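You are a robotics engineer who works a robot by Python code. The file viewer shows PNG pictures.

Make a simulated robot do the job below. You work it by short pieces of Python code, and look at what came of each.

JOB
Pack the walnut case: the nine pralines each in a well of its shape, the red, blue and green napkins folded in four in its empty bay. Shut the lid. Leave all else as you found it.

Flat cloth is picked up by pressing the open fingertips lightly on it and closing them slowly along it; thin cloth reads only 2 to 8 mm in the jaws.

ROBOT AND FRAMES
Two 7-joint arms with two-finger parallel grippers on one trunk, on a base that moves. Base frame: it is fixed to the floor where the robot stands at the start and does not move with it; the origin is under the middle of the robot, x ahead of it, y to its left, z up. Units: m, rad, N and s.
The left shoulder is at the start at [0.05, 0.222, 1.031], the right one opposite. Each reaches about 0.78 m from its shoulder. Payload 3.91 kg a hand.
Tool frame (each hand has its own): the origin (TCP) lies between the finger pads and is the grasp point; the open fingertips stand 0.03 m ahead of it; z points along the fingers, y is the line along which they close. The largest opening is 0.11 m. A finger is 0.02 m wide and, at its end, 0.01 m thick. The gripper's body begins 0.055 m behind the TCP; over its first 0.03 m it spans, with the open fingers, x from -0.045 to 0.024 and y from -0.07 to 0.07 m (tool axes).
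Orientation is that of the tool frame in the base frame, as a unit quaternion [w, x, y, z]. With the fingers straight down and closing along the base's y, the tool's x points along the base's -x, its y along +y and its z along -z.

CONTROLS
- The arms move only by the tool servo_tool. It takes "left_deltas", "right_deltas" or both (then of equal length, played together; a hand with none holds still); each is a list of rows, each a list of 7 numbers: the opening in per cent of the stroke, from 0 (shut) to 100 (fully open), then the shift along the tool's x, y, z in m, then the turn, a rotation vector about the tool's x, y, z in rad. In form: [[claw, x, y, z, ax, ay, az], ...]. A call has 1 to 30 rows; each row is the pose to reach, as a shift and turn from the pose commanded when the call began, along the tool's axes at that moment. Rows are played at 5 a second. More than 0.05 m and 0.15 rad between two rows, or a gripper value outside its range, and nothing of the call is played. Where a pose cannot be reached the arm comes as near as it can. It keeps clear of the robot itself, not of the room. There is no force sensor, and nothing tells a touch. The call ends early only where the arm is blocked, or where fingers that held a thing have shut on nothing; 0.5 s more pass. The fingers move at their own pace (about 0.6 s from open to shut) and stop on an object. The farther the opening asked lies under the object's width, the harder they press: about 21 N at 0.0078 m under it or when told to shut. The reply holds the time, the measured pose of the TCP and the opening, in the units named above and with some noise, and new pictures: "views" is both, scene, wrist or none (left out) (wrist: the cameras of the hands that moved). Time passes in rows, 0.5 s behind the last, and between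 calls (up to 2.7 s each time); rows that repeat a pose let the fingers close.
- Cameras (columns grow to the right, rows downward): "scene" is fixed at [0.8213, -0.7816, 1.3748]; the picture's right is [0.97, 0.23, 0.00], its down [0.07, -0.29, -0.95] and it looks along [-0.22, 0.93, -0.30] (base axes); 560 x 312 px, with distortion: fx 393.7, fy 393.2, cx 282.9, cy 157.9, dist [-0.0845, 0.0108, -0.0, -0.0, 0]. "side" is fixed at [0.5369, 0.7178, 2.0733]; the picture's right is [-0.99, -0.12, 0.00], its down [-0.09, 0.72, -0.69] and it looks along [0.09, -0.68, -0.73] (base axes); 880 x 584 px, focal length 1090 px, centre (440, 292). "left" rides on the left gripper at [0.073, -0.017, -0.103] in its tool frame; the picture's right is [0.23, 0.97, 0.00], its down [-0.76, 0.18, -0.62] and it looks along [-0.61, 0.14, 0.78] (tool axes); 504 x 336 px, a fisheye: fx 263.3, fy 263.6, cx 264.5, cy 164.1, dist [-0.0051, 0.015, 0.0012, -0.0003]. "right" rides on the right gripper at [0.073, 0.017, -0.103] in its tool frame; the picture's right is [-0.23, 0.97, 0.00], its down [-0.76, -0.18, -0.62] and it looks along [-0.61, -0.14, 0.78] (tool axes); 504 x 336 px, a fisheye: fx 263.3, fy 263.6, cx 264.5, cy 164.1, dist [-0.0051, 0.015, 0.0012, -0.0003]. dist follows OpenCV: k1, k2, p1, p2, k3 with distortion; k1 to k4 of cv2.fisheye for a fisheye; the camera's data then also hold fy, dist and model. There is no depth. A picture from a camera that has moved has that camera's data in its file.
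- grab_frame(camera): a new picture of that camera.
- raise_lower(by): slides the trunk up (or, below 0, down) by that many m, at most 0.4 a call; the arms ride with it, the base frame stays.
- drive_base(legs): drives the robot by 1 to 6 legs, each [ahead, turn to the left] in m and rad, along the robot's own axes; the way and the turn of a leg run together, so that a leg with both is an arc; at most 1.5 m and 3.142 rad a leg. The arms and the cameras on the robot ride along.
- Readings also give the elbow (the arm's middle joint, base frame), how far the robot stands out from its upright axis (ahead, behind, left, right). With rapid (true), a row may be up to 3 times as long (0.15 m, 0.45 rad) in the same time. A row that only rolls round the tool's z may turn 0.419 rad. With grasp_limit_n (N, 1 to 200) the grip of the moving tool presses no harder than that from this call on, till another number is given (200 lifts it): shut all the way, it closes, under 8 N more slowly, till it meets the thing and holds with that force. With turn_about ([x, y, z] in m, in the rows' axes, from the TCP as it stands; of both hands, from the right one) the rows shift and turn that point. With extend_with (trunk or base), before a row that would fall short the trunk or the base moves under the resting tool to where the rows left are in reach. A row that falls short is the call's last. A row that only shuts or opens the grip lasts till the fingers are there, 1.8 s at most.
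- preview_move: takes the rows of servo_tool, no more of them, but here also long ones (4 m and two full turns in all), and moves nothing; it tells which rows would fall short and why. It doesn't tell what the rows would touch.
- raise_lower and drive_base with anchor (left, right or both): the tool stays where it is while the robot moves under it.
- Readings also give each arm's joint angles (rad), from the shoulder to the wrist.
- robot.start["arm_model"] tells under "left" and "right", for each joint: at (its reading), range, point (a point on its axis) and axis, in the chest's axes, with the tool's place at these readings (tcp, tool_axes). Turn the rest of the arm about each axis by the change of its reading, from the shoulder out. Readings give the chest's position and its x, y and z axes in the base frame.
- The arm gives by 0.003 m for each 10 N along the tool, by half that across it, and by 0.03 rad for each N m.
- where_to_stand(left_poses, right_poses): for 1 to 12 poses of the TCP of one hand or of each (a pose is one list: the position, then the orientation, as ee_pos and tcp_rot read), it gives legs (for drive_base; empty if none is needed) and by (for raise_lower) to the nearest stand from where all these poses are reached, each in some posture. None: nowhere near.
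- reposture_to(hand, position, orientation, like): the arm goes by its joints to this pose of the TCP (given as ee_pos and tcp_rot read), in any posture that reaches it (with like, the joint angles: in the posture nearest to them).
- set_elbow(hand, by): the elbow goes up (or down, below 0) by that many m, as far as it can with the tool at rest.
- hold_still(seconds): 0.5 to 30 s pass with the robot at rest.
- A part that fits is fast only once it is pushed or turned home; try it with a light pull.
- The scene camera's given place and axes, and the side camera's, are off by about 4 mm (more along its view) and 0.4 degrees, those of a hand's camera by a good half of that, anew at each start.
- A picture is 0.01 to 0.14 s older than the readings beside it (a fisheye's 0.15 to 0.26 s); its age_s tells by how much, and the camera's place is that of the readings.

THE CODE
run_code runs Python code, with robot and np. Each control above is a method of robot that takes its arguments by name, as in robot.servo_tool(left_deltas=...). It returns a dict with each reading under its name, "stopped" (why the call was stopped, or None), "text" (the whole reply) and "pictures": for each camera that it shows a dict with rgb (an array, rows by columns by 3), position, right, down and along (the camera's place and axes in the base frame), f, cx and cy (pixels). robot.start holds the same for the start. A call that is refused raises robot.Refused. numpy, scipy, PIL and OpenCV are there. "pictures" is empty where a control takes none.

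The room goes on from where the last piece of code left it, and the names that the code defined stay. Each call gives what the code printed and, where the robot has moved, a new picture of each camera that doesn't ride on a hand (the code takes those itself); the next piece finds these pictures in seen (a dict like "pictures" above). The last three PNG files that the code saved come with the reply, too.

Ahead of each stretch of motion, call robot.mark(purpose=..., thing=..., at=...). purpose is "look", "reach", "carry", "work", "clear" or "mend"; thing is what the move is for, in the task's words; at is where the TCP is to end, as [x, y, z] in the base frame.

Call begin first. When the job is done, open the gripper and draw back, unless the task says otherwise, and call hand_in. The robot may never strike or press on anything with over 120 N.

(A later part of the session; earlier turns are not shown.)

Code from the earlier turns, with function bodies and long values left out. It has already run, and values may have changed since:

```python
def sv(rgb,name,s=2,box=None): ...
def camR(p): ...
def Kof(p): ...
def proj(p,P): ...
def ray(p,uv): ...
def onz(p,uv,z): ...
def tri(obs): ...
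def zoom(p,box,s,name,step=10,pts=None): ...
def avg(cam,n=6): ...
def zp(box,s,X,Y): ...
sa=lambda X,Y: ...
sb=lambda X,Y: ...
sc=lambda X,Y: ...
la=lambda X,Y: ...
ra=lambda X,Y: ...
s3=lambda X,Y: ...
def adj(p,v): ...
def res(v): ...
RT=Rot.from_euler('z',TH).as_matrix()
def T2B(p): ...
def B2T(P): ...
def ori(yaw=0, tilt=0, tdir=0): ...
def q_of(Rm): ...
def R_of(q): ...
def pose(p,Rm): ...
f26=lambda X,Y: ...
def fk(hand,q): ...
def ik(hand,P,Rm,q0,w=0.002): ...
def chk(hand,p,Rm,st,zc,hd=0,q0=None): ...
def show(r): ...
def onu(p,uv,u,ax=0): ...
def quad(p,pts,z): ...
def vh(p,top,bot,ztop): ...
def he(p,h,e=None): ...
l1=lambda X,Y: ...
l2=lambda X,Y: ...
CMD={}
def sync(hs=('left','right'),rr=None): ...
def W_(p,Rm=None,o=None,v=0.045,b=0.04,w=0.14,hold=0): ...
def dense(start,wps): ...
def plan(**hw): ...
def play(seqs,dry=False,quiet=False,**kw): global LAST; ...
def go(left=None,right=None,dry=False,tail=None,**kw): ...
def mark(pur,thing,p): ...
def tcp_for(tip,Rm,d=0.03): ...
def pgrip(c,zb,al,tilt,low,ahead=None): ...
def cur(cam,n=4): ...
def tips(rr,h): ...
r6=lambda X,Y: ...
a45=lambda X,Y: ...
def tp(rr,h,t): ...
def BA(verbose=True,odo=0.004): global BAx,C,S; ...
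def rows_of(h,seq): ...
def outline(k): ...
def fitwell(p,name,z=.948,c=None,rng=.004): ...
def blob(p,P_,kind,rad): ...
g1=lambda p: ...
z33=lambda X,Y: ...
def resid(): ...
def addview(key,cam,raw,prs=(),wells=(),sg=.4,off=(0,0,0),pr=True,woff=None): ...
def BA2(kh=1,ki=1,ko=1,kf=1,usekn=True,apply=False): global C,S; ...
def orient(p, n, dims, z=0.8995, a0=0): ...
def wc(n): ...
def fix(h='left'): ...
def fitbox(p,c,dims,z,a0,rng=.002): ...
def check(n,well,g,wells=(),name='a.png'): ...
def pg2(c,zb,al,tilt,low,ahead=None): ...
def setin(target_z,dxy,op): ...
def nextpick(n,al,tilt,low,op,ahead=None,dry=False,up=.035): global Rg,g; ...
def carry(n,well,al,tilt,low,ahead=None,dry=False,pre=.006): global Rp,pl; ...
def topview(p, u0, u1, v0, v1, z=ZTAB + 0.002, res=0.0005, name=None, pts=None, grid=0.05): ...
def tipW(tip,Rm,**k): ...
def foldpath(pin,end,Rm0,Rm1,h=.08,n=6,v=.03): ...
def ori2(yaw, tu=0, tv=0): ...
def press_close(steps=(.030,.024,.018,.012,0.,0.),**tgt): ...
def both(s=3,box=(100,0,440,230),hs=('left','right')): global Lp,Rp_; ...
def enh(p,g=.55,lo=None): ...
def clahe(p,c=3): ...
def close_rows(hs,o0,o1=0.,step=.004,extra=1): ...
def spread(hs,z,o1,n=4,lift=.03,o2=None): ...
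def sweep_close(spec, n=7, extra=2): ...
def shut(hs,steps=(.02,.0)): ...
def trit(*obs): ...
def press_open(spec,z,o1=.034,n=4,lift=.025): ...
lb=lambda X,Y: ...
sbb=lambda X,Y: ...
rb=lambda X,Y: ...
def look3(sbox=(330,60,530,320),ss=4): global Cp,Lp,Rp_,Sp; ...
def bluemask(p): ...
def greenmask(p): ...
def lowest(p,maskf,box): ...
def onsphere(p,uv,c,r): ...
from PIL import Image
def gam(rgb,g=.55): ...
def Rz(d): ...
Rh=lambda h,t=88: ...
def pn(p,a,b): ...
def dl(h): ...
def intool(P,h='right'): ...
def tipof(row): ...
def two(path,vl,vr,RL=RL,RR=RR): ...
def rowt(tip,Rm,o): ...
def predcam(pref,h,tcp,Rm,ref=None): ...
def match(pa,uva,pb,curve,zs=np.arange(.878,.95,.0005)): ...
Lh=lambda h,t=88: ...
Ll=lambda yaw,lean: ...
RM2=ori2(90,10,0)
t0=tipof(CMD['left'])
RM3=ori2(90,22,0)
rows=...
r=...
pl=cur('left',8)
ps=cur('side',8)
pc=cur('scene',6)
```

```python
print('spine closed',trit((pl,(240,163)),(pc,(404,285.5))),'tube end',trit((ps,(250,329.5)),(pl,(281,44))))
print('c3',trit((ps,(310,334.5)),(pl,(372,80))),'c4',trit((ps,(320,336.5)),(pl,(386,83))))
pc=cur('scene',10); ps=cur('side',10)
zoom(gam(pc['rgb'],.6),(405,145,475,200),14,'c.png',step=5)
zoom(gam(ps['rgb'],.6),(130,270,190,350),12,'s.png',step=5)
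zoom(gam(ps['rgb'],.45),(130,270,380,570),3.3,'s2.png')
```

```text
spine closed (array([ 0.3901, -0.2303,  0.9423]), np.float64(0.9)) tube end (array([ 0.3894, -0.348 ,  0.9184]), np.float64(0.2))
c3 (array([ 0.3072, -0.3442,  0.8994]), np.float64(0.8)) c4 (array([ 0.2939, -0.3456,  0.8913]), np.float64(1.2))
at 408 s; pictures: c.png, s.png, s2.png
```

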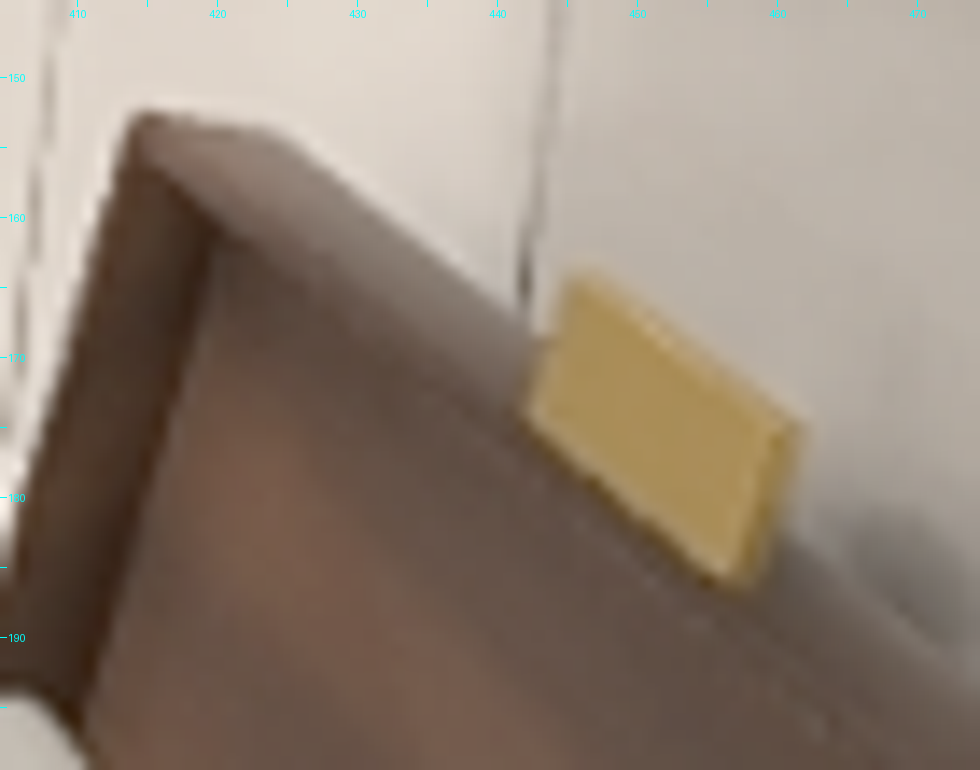

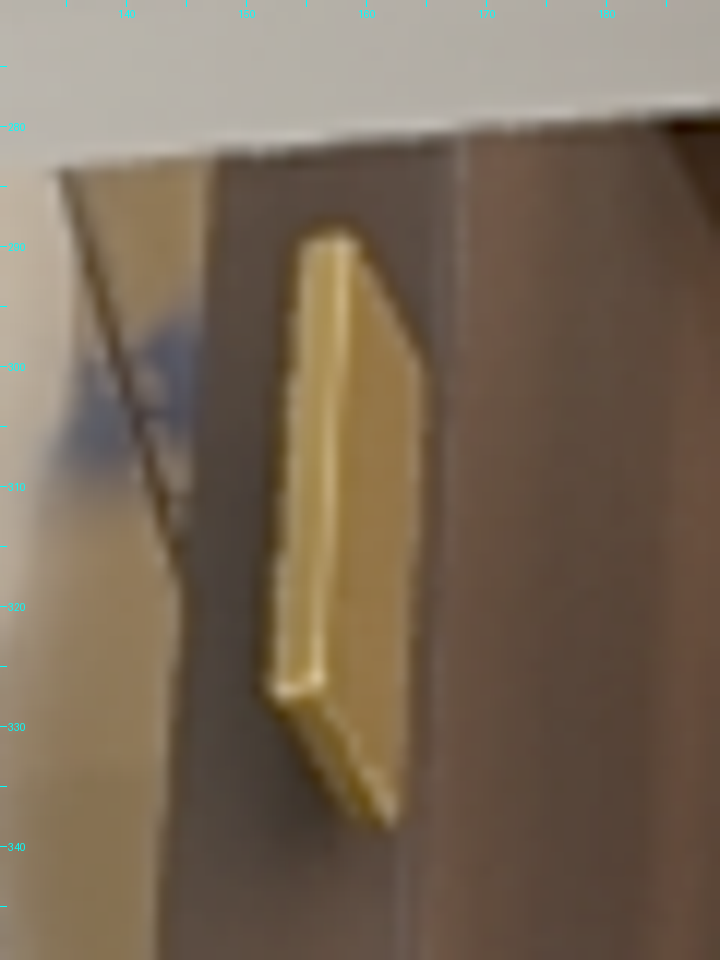

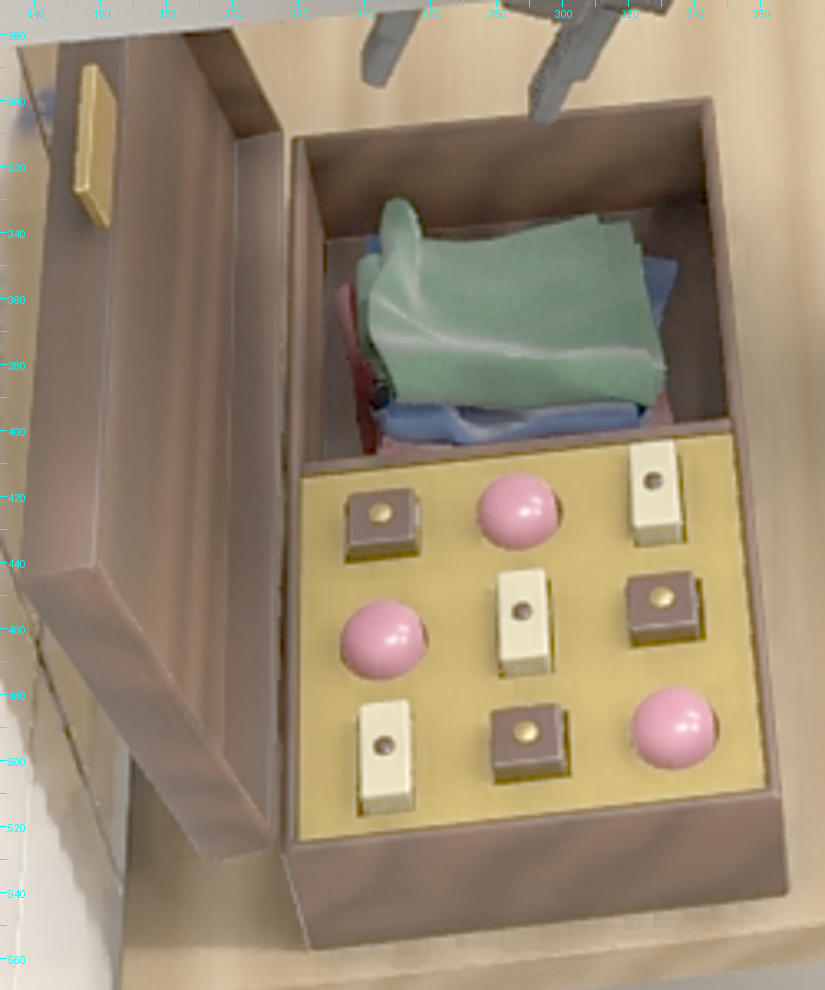

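```python
for n_,a,b in [('top -v',(460,175),(158,289.5)),('top +v',(445.8,164.3),(156,326.5)),('bot -v',(456.3,186),(165,300)),('bot +v',(442,174),(162.3,338)),('lid rim +v',(414,152.8),(158,441)),('lid outer +v',(423.5,154),(136,444))]:
    print(n_,trit((pc,a),(ps,b)))
print('case rim corners',onu(ps,np.array([[216,527],[366,510],[344.5,299.5],[218,311]],float),.949,2).round(4).tolist())
print('lid hinge-side edge',onu(ps,np.array([[212,526],[215,309]],float),.952,2).round(4).tolist())
HG=np.array([0.432,0.949])
def lidpt(r,ang,v=-0.1868): a=np.radians(ang); return np.array([HG[0]-r*np.cos(a),v,HG[1]+r*np.sin(a)])
def Rl(t): return ori2(180,t,0)
def gripW(G,t,back=0.,**k):
    Rm=Rl(t); f=RT.T@Rm[:,2]; return tipW(G+f*(.008-back),Rm,**k)
G0=lidpt(.1965,101.2); print(G0)
wl=[tipW((0.35,-0.27,1.07),ori2(130,38,0),o=.07,v=.03),gripW(G0,60,.085,o=.08,v=.03),gripW(G0,60,.045,o=.08,v=.02)]
r=go(left=wl,dry=True)
sq=plan(left=wl)
for p,Rm,o in sq['left']:
    Rt=RT.T@Rm; cam=p+Rt@[.073,-.017,-.103]; wr_=p-Rt[:,2]*.19
    body=np.array([p+Rt@[x,y,z] for x in (-.045,.024) for y in (-.07,.07) for z in (-.055,-.11)])
    fing=np.array([p+Rt@[x,y*(o/2+.014),.03] for x in (-.01,.01) for y in (-1,1)])
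    allp=np.vstack([body,fing,cam+[.03,0,0]])
    print(tipof((p,Rm,o)).round(3),'cam',cam.round(3),'wrist',wr_.round(3),'gap to lid',np.min(0.432+.18*(allp[:,2]-.949)-allp[:,0]).round(3))
```

```text
top -v (array([ 0.4687, -0.2164,  1.1488]), np.float64(0.0))
top +v (array([ 0.4688, -0.1587,  1.1483]), np.float64(0.3))
bot -v (array([ 0.4644, -0.2173,  1.1292]), np.float64(0.1))
bot +v (array([ 0.4649, -0.1574,  1.1291]), np.float64(0.0))
lid rim +v (array([ 0.4635, -0.0139,  1.1264]), np.float64(0.2))
lid outer +v (array([ 0.4861, -0.0143,  1.1239]), np.float64(1.1))
case rim corners [[0.4291, -0.0128, 0.949], [0.2517, -0.0128, 0.949], [0.2529, -0.3596, 0.949], [0.4296, -0.3607, 0.949]]
lid hinge-side edge [[0.4334, -0.0129, 0.952], [0.4334, -0.3623, 0.952]]
[ 0.47016705 -0.1868      1.14175769]
16 rows; every row is in reach
[ 0.355 -0.317  1.015] cam [ 0.313 -0.388  1.144] wrist [ 0.254 -0.316  1.211] gap to lid 0.053
[ 0.354 -0.308  1.026] cam [ 0.315 -0.375  1.158] wrist [ 0.246 -0.305  1.218] gap to lid 0.056
[ 0.353 -0.299  1.037] cam [ 0.316 -0.36   1.172] wrist [ 0.238 -0.295  1.225] gap to lid 0.059
[ 0.352 -0.287  1.05 ] cam [ 0.317 -0.344  1.188] wrist [ 0.23  -0.284  1.233] gap to lid 0.064
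[ 0.353 -0.275  1.064] cam [ 0.318 -0.326  1.204] wrist [ 0.224 -0.273  1.242] gap to lid 0.067
[ 0.356 -0.264  1.078] cam [ 0.321 -0.309  1.22 ] wrist [ 0.22  -0.264  1.251] gap to lid 0.069
[ 0.36  -0.256  1.089] cam [ 0.321 -0.29   1.233] wrist [ 0.216 -0.251  1.255] gap to lid 0.07
[ 0.365 -0.247  1.101] cam [ 0.322 -0.272  1.245] wrist [ 0.212 -0.24   1.259] gap to lid 0.071
[ 0.373 -0.236  1.116] cam [ 0.324 -0.251  1.26 ] wrist [ 0.212 -0.227  1.265] gap to lid 0.069
[ 0.38  -0.224  1.132] cam [ 0.325 -0.23   1.274] wrist [ 0.211 -0.215  1.272] gap to lid 0.069
[ 0.388 -0.213  1.147] cam [ 0.325 -0.21   1.286] wrist [ 0.211 -0.205  1.278] gap to lid 0.068
[ 0.394 -0.204  1.158] cam [ 0.324 -0.194  1.293] wrist [ 0.21  -0.199  1.279] gap to lid 0.068
[ 0.4   -0.197  1.166] cam [ 0.322 -0.181  1.297] wrist [ 0.21  -0.197  1.278] gap to lid 0.067
[ 0.413 -0.188  1.173] cam [ 0.334 -0.171  1.303] wrist [ 0.222 -0.188  1.283] gap to lid 0.056
[ 0.43  -0.187  1.165] cam [ 0.351 -0.17   1.295] wrist [ 0.239 -0.187  1.275] gap to lid 0.038
[ 0.438 -0.187  1.16 ] cam [ 0.359 -0.17   1.29 ] wrist [ 0.248 -0.187  1.27 ] gap to lid 0.028
at 408 s; pictures: scene, side
```

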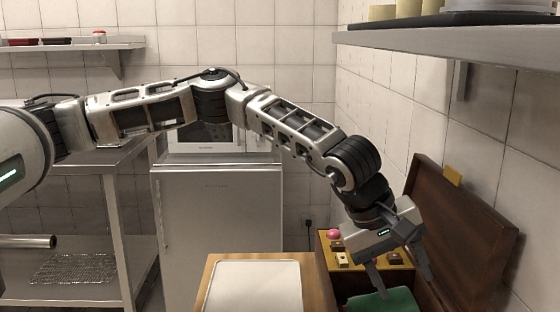

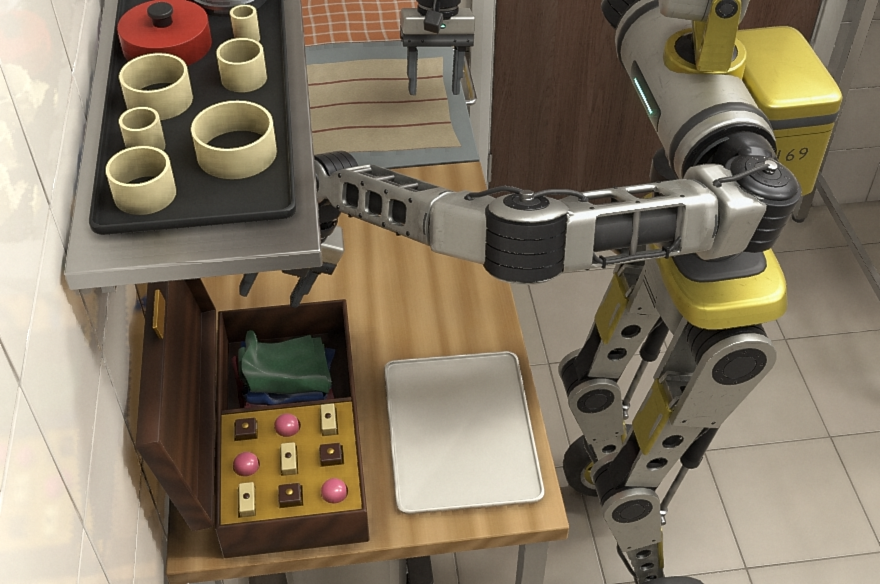

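```python
G0=np.array([0.4695,-0.1874,1.1415])
wl=[tipW((0.36,-0.26,1.085),ori2(135,48,0),o=.075,v=.035),gripW(G0+[0,0,-.003],70,.075,o=.082,v=.03,b=.03),gripW(G0,70,.035,o=.082,v=.018)]
sq=plan(left=wl)
print('top cam',max((p+RT.T@Rm@[.073,-.017,-.103])[2] for p,Rm,o in sq['left']))
r=go(left=wl,dry=True)
if 'every row' in r['text']:
    mark('reach','lid',G0)
    r=go(left=wl)
pl=cur('left',3); pl=cur('left',6); pc=cur('scene',4)
tabs=np.array([[0.4687,-0.2164,1.1488],[0.4688,-0.1587,1.1483],[0.4644,-0.2173,1.1292],[0.4649,-0.1574,1.1291]])
zoom(gam(pl['rgb'],.7),(130,20,410,210),3.6,'l.png',pts=proj(pl,T2B(tabs)))
zoom(gam(pc['rgb'],.7),(290,20,530,220),4,'c.png')
```

```text
top cam 1.2713258253504522
16 rows; every row is in reach
left 16 rows -> [ 0.4149 -0.1869  1.1608] err mm [-1.   0.5 -0.2] deg [0.1 0.1 0. ] open 0.0824 q [ 1.67  0.7  -1.7   1.46 -2.61  0.76  1.28] t 412.0
at 412 s; pictures: scene, side, l.png, c.png
```

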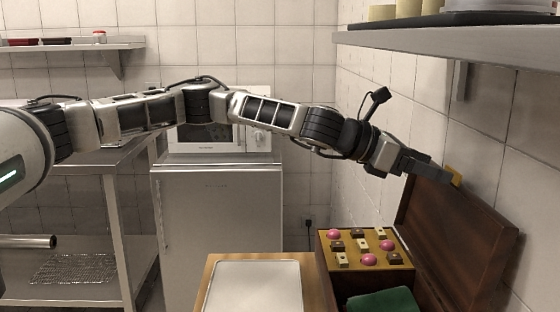

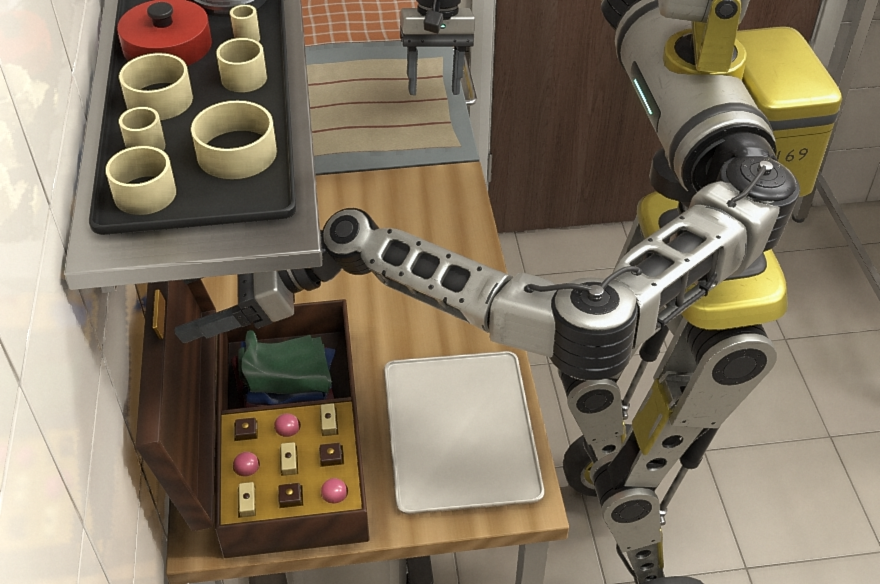

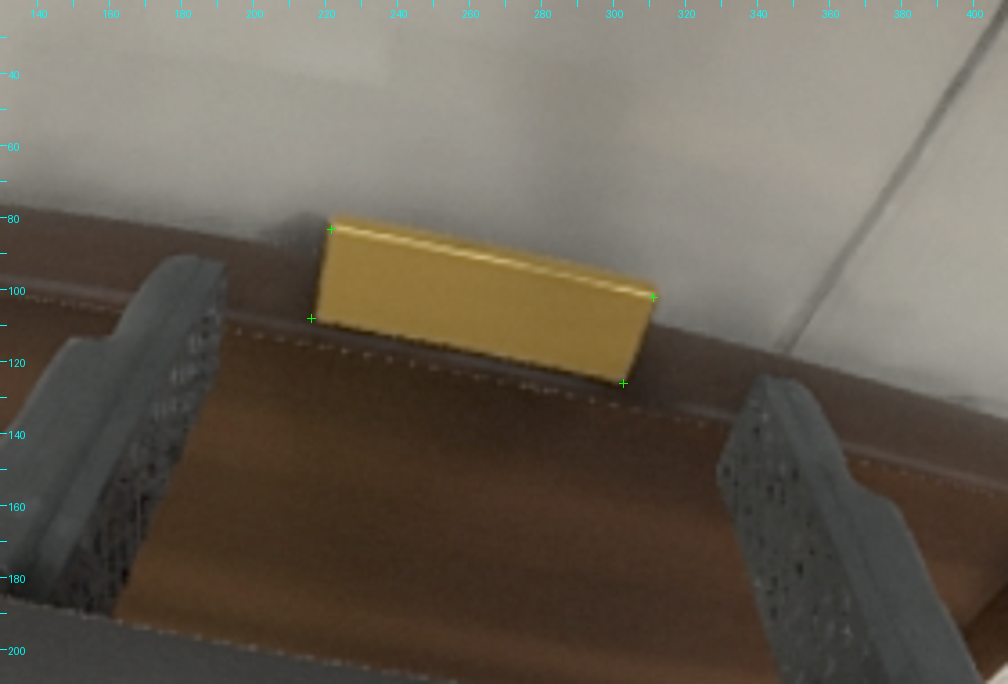

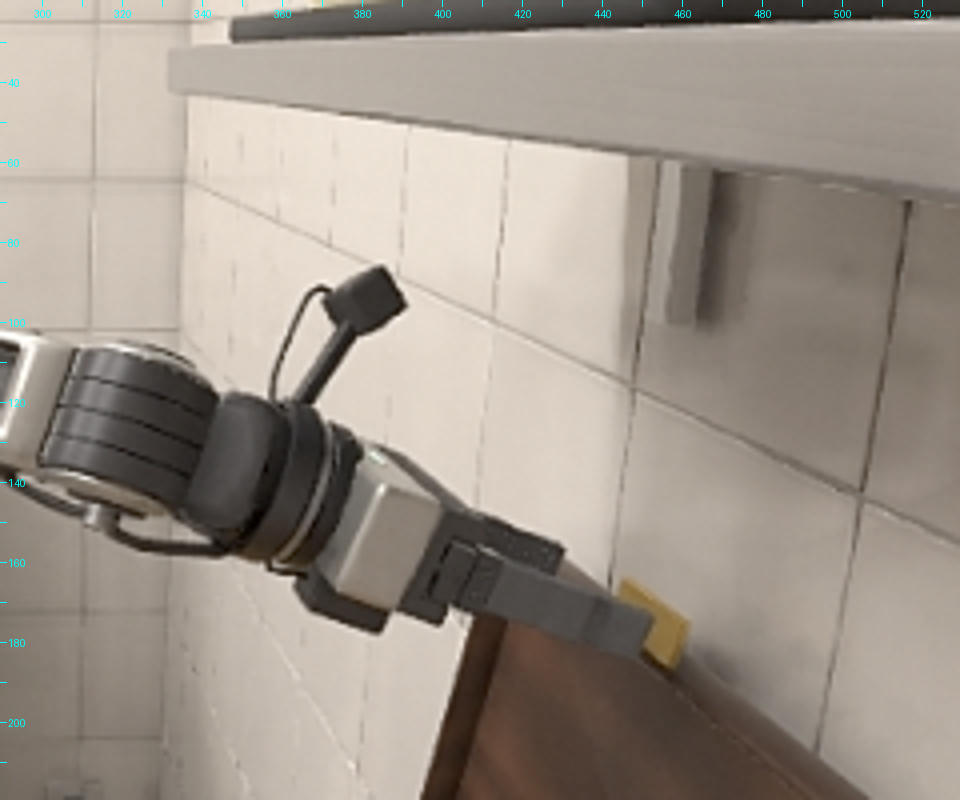

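```python
r0=np.hypot(G0[0]-HG[0],G0[2]-HG[1]); a0=np.degrees(np.arctan2(G0[2]-HG[1],HG[0]-G0[0])); print(r0,a0)
def griprow(G,t,o,back=0.):
    Rm=Rl(t); return rowt(G+RT.T@Rm[:,2]*(.008-back),Rm,o)
appr=[griprow(G0,70,.08,b) for b in (.024,.013,.005,0.)]
angs=[a0-1.5,a0-4.5]+list(np.linspace(a0-9,12,16))+[8.5,6,4,2.6,1.6,1.0]
def tl(a): return 70-0*(a0-a)/100
arc=[griprow(lidpt(r0,a,G0[1]),tl(a),0.) for a in angs]
r=play({'left':appr+arc},dry=True)
```

```text
0.1961185865745519 101.02345596374313
28 rows; left hand would fall short: row 15, 16, 17, 18, 19, 20, 21, 22, 23, 24, 25, 26, 27, 28 (row 15: joint 5 at its end (1 is at the shoulder); short by 0.015 m and 0.0 rad; another posture of the arm reaches the last pose; with extend_with the robot looks for a place from which the rows are in reach)
at 412 s; pictures: scene, side
```

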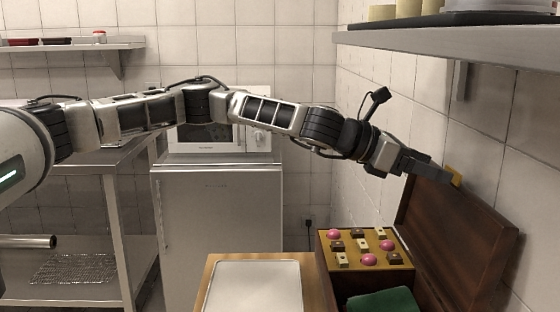

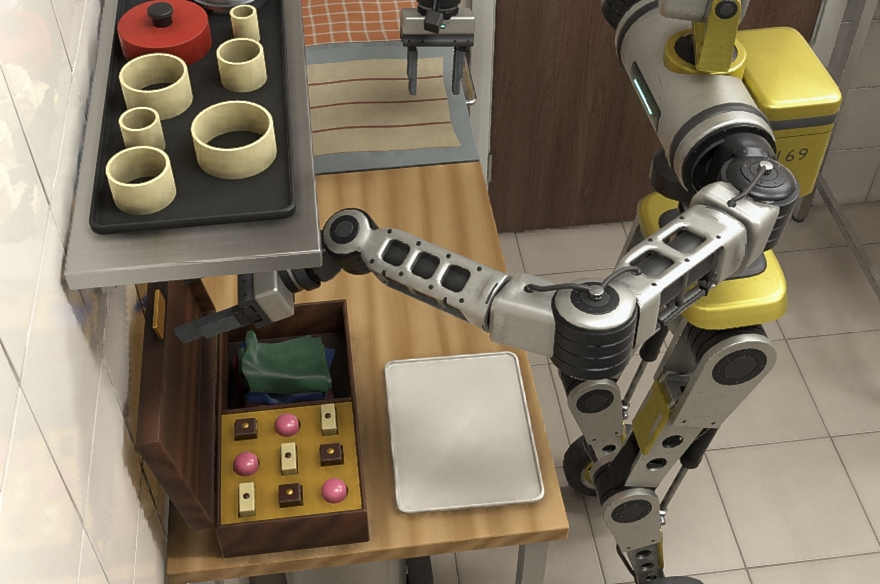

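```python
for te in (58,50,44,38):
    tl=lambda a: 70-(70-te)*min(1,(a0-a)/65)
    arc=[griprow(lidpt(r0,a,G0[1]),tl(a),0.) for a in angs]
    print(te,end=' '); r=play({'left':appr+arc},dry=True)
```

```text
58 28 rows; left hand would fall short: row 21, 22, 23, 24, 25, 26, 27, 28 (row 21: joint 5 at its end (1 is at the shoulder); short by 0.006 m and 0.0 rad; another posture of the arm reaches the last pose; with extend_with the robot looks for a place from which the rows are in reach)
50 28 rows; every row is in reach
44 28 rows; every row is in reach
38 28 rows; every row is in reach
at 412 s; pictures: scene, side
```

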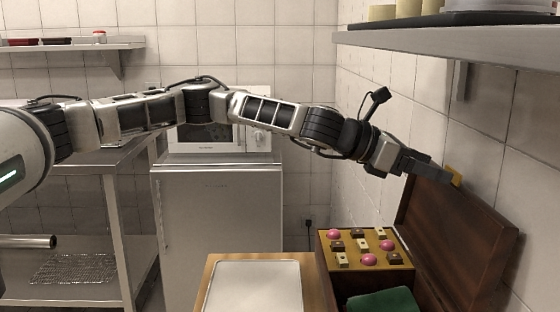

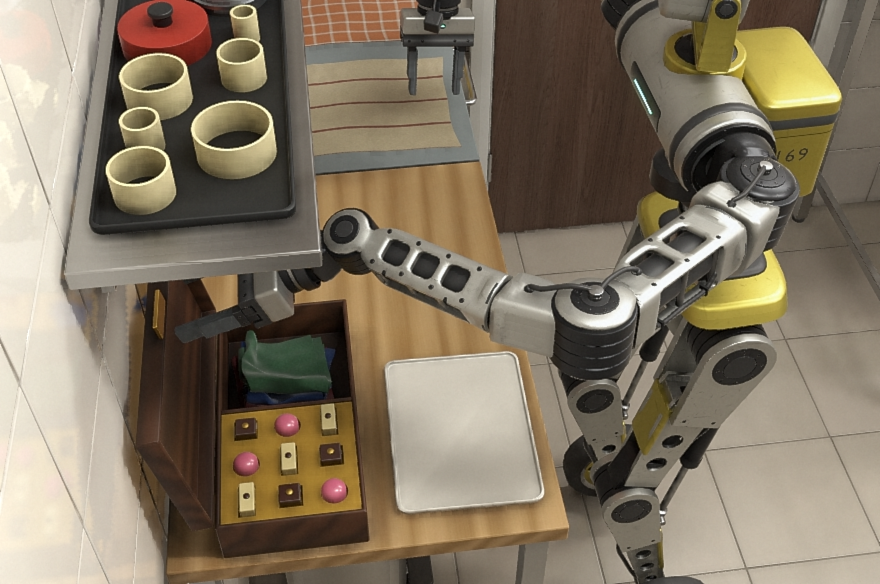

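```python
tl=lambda a: 70-(70-45)*min(1,(a0-a)/65)
arc=[griprow(lidpt(r0,a,G0[1]),tl(a),0.) for a in angs]
mark('reach','lid',G0)
appr=[griprow(G0,70,o,b) for o,b in ((.08,.024),(.078,.013),(.074,.005),(.07,0.))]+[griprow(G0,70,0.)]
r=play({'left':appr},grasp_limit_n=10)
pl=cur('left',3); pl=cur('left',6); pc=cur('scene',4)
zoom(gam(pl['rgb'],.7),(130,20,410,210),3.6,'l.png')
zoom(gam(pc['rgb'],.7),(400,130,500,210),9,'c.png')
```

```text
left 5 rows -> [ 0.4488 -0.1866  1.1489] err mm [-0.   0.8 -0.1] deg [0.  0.2 0.1] open 0.06 q [ 1.65  0.6  -1.72  1.26 -2.58  0.66  1.24] t 414.2
at 414 s; pictures: scene, side, l.png, c.png
```

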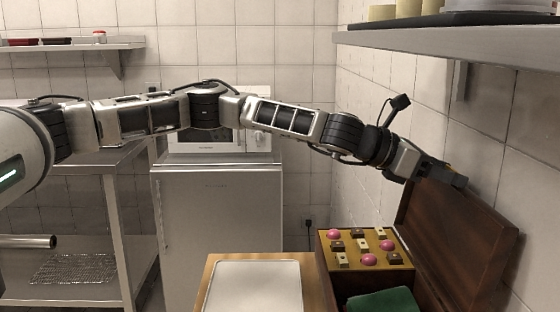

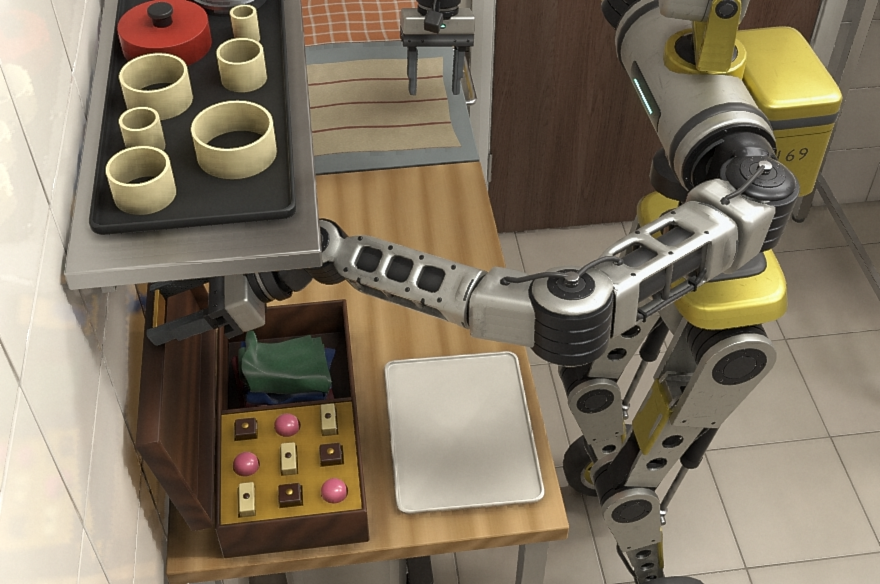

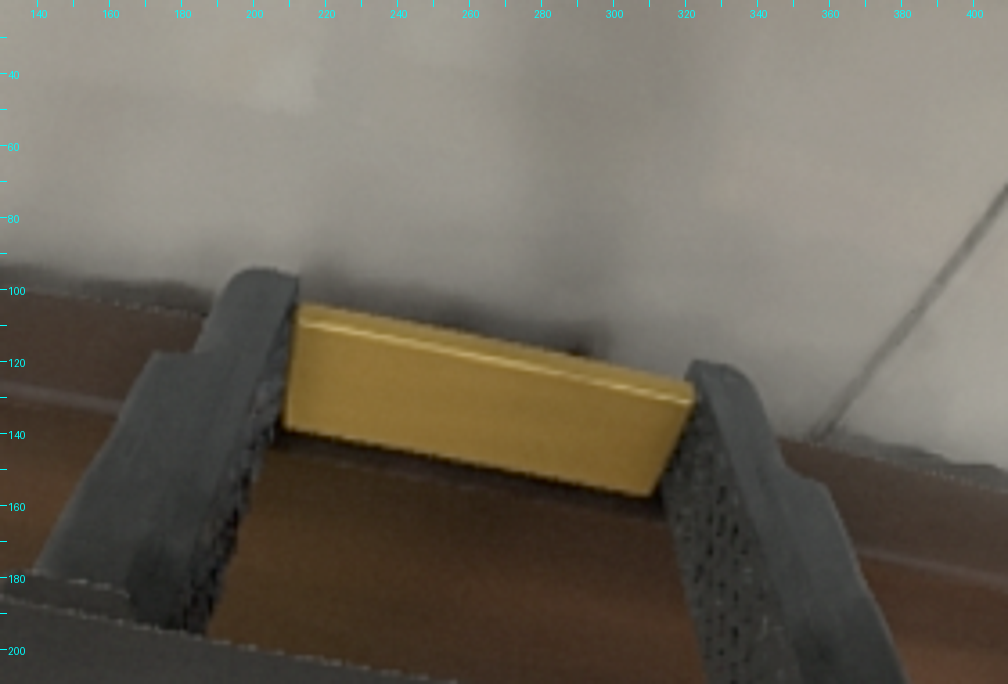

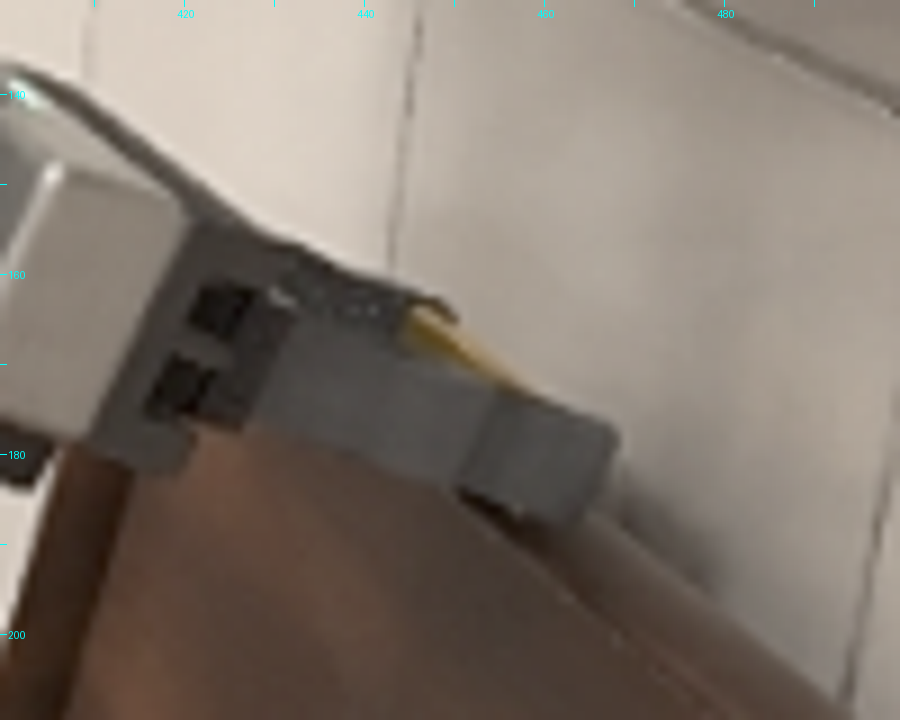

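```python
mark('work','lid',lidpt(r0,1.0,G0[1]))
r=play({'left':arc[:10]})
print(angs[9])
pl=cur('left',3); pl=cur('left',4); pc=cur('scene',4); ps2=cur('side',4)
zoom(gam(pl['rgb'],.7),(130,20,410,210),3.6,'l.png',pts=proj(pl,T2B(np.array([lidpt(r0,angs[9],-.1574),lidpt(r0,angs[9],-.2174)]))))
zoom(gam(pc['rgb'],.7),(260,90,540,312),3.6,'c.png')
zoom(gam(ps2['rgb'],.45),(130,270,380,570),3.3,'s2.png',pts=[(366,510),(368,540),(223,557)])
```

```text
left 10 rows -> [ 0.3006 -0.1868  1.1212] err mm [-0.6  0.6 -1.3] deg [-0.1 -0.1  0.1] open 0.06 q [ 1.78  0.9  -1.78  1.88 -2.3   1.02  1.22] t 416.7
54.67917651399634
at 417 s; pictures: scene, side, l.png, c.png, s2.png
```

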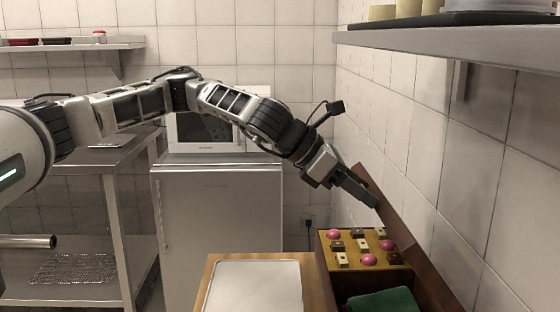

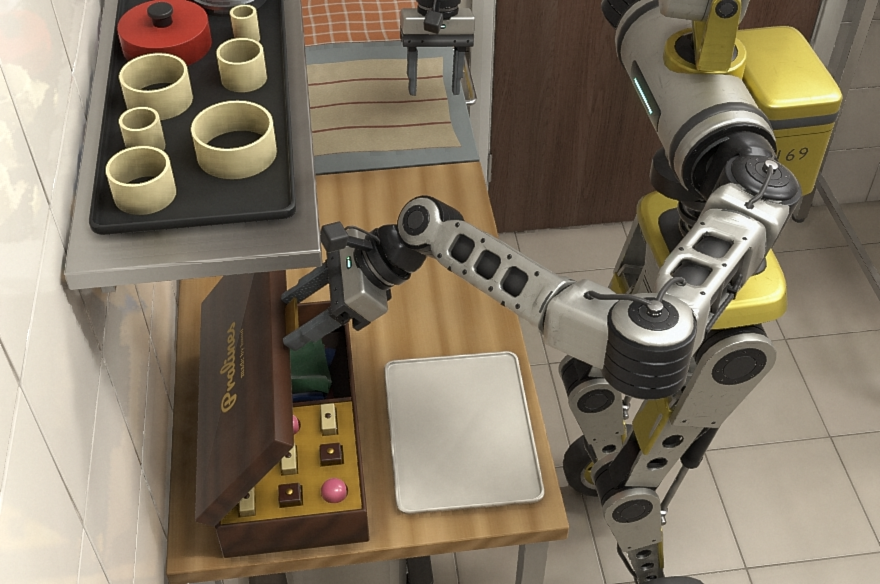

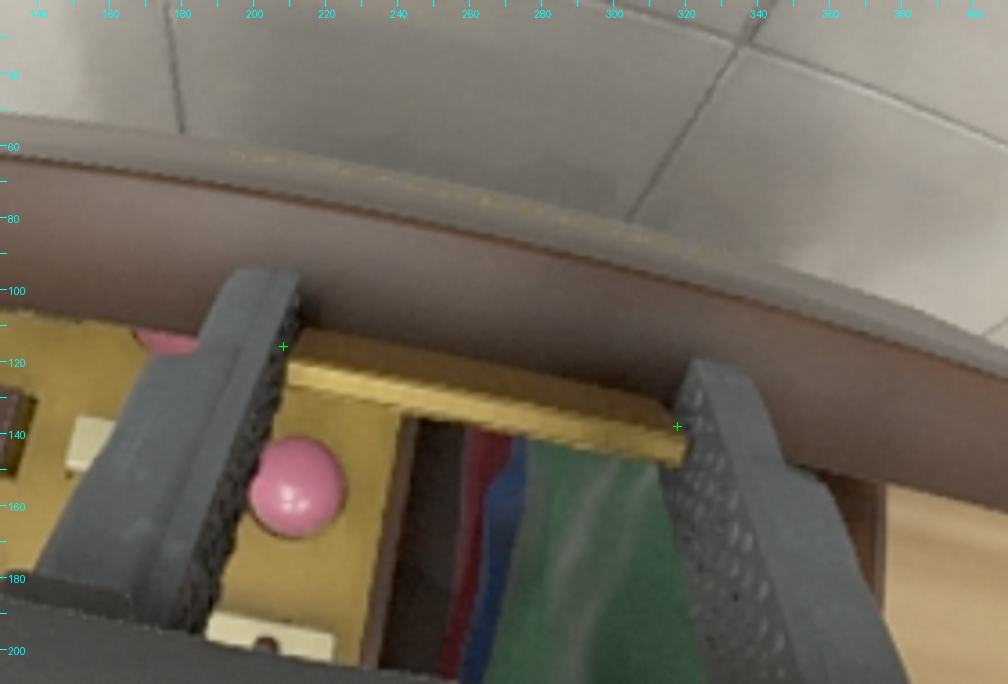

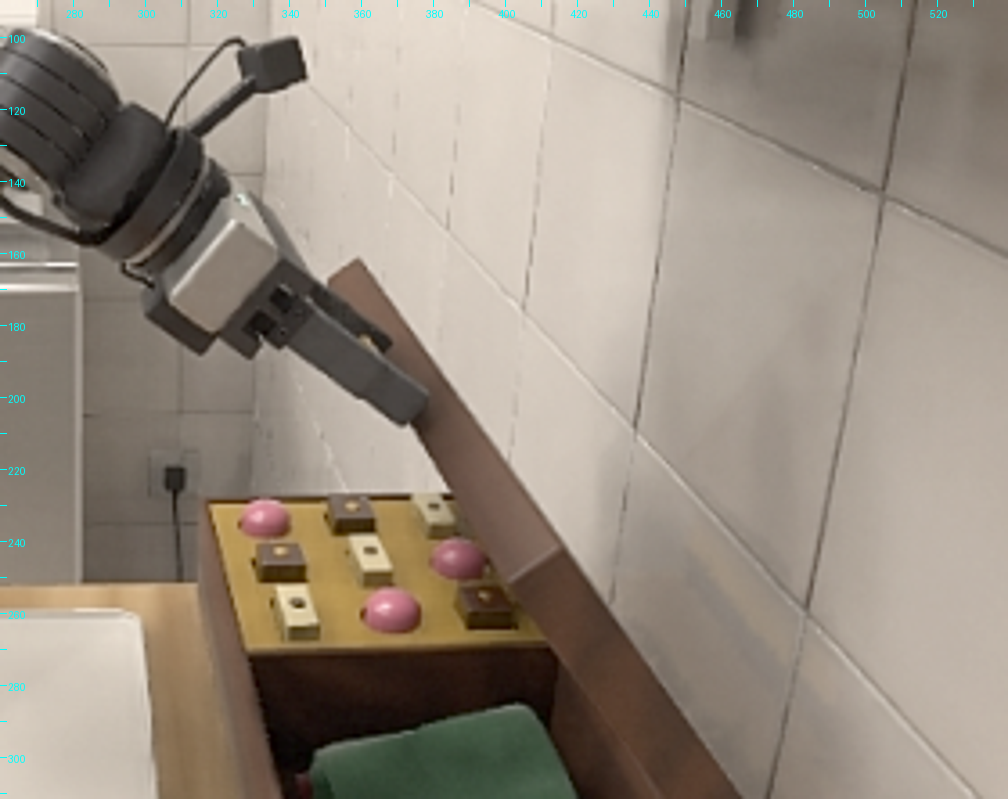

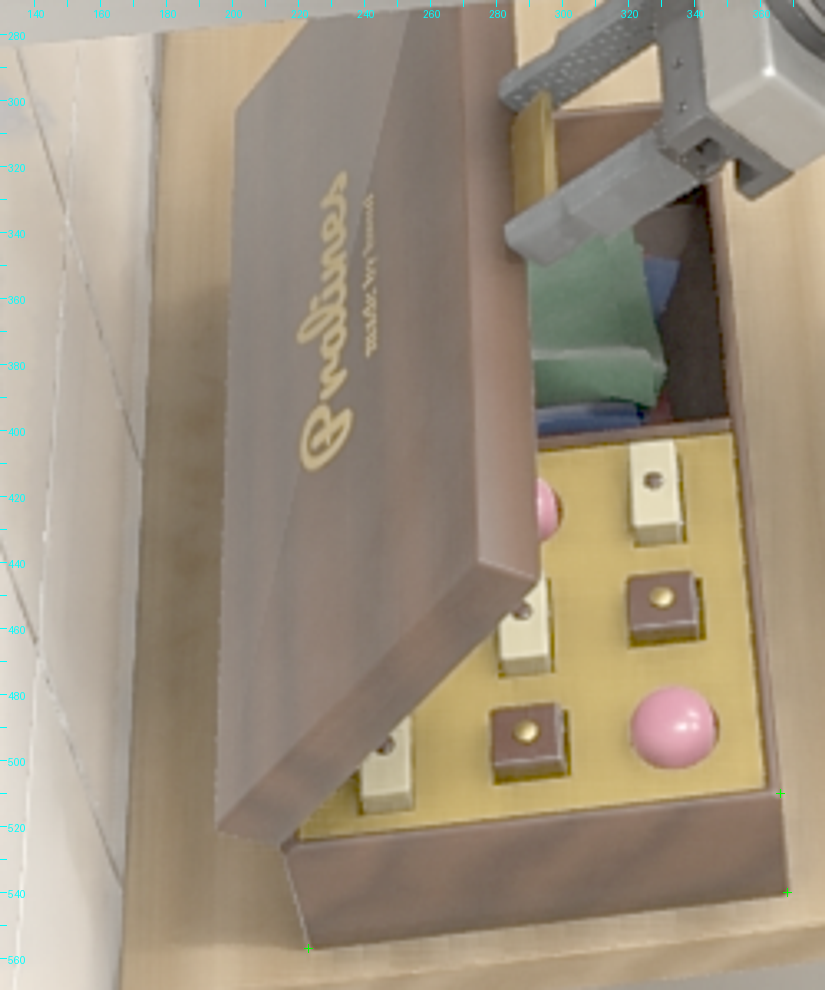

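```python
r=play({'left':arc[10:]})
pc=cur('scene',6); ps2=cur('side',6); pl=cur('left',4)
zoom(gam(pl['rgb'],.6),(130,20,410,210),3.6,'l.png')
zoom(gam(pc['rgb'],.5),(270,190,450,312),5.5,'c.png')
zoom(gam(ps2['rgb'],.45),(200,470,390,570),5.3,'s2.png',pts=[(366,510),(368,540),(223,557)])
```

```text
left 14 rows -> [ 0.2207 -0.1868  0.9693] err mm [0.3 0.6 1.3] deg [-0.  -0.4 -0.1] open 0.06 q [ 1.5   0.97 -1.92  2.07 -2.66  1.01  1.5 ] t 419.9
at 420 s; pictures: scene, side, l.png, c.png, s2.png
```

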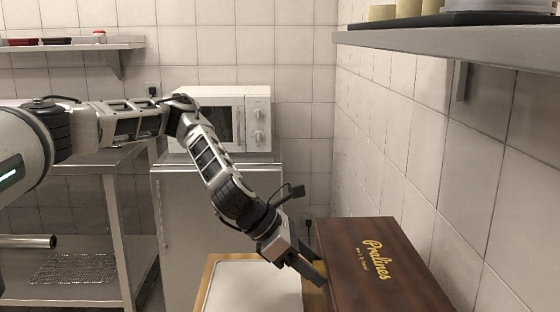

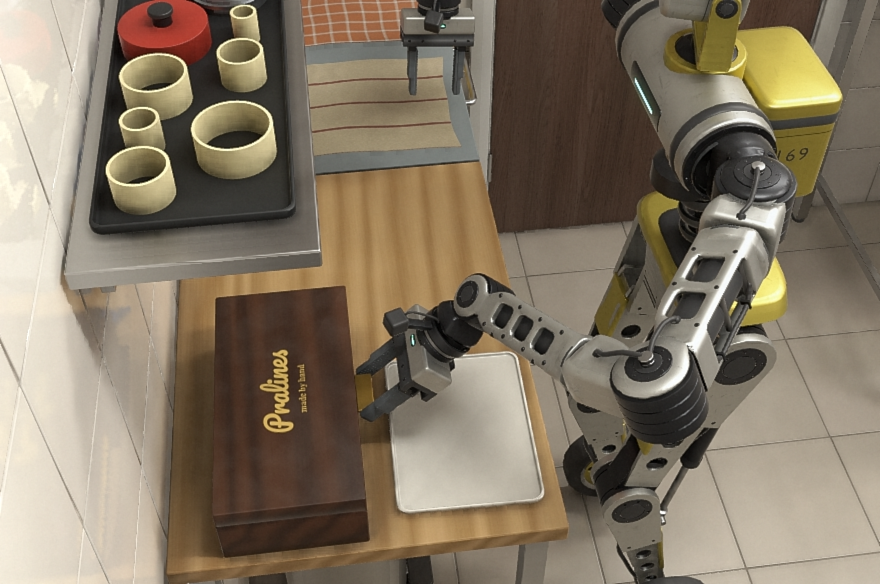

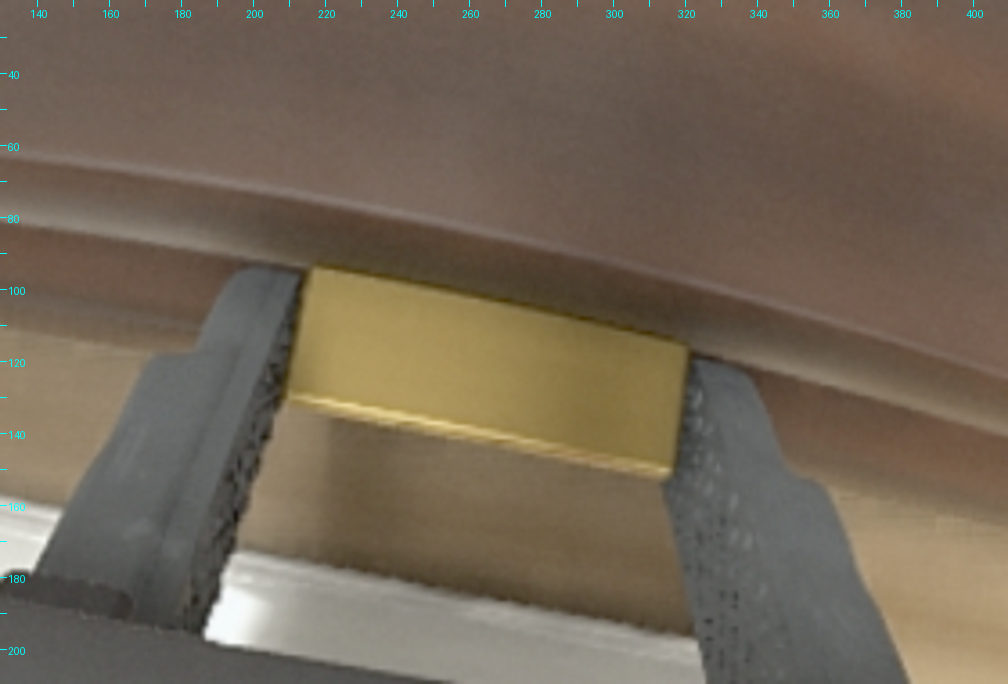

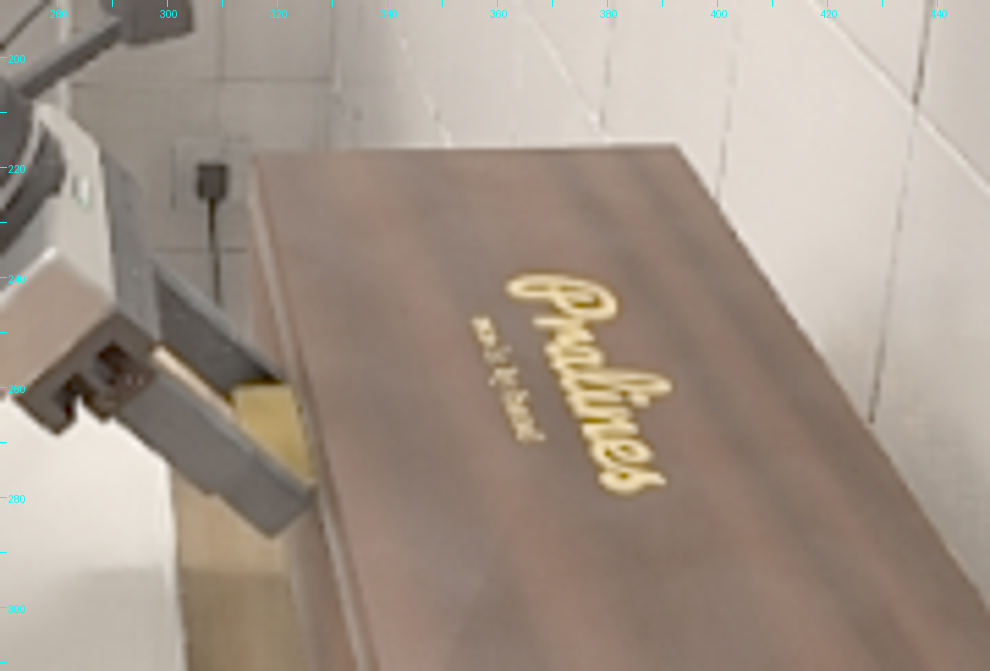

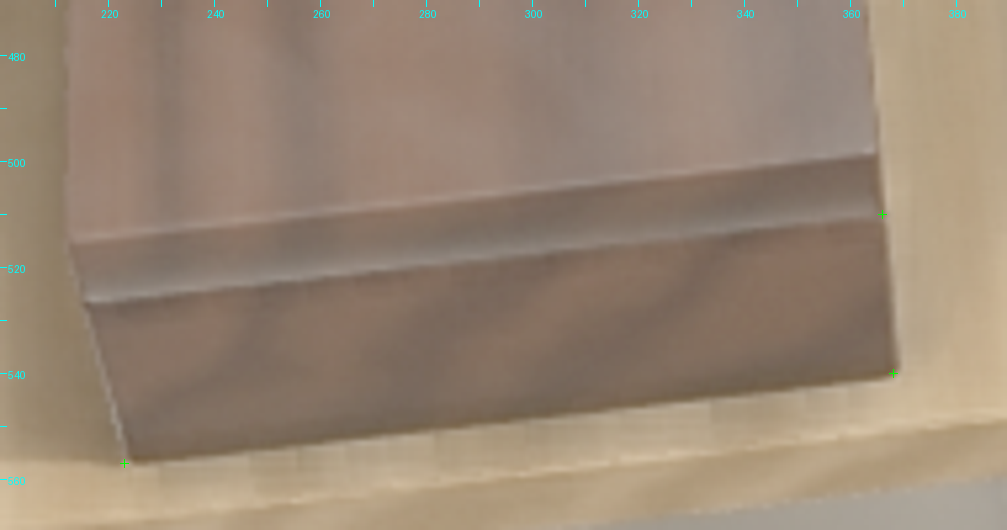

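```python
GE=lidpt(r0,1.0,G0[1])
mark('clear','lid',(0.14,-0.187,1.06))
rows=[griprow(GE,45,.08),griprow(GE,45,.09,.008),griprow(GE,44,.095,.028),griprow(GE,41,.10,.055)]
keep=dict(CMD); CMD['left']=rows[-1]
rows+=plan(left=[tipW((0.14,-0.187,1.06),Rl(28),o=.10,v=.025)])['left']; CMD.update(keep)
r=play({'left':rows},dry=True)
if 'every row' in r['text']: r=play({'left':rows})
pc=cur('scene',8); ps2=cur('side',8); pl=cur('left',4); pr=cur('right',4)
zoom(gam(ps2['rgb'],.45),(200,470,390,570),5.3,'s2.png',pts=[(366,510),(368,540),(223,557)])
zoom(gam(pc['rgb'],.5),(290,200,470,312),5.5,'c.png')
Image.fromarray(gam(pl['rgb'],.6)).resize((1008,672),Image.BICUBIC).save('l.png')
print('lid front top',trit((pc,(315.5,217.5)),(ps2,(364.5,498.5))),'lid back top',trit((pc,(392.5,216)),(ps2,(212.5,515))))
```

```text
9 rows; every row is in reach
left 9 rows -> [ 0.1252 -0.1875  1.0861] err mm [-0.7 -0.5 -0.4] deg [ 0.2 -0.2 -0. ] open 0.0999 q [ 1.87  1.13 -1.76  2.34 -1.89  1.36  1.23] t 422.5
lid front top (array([ 0.252 , -0.0129,  0.974 ]), np.float64(0.3)) lid back top (array([ 0.4294, -0.0133,  0.9746]), np.float64(0.0))
at 422 s; pictures: scene, side, s2.png, c.png, l.png
```

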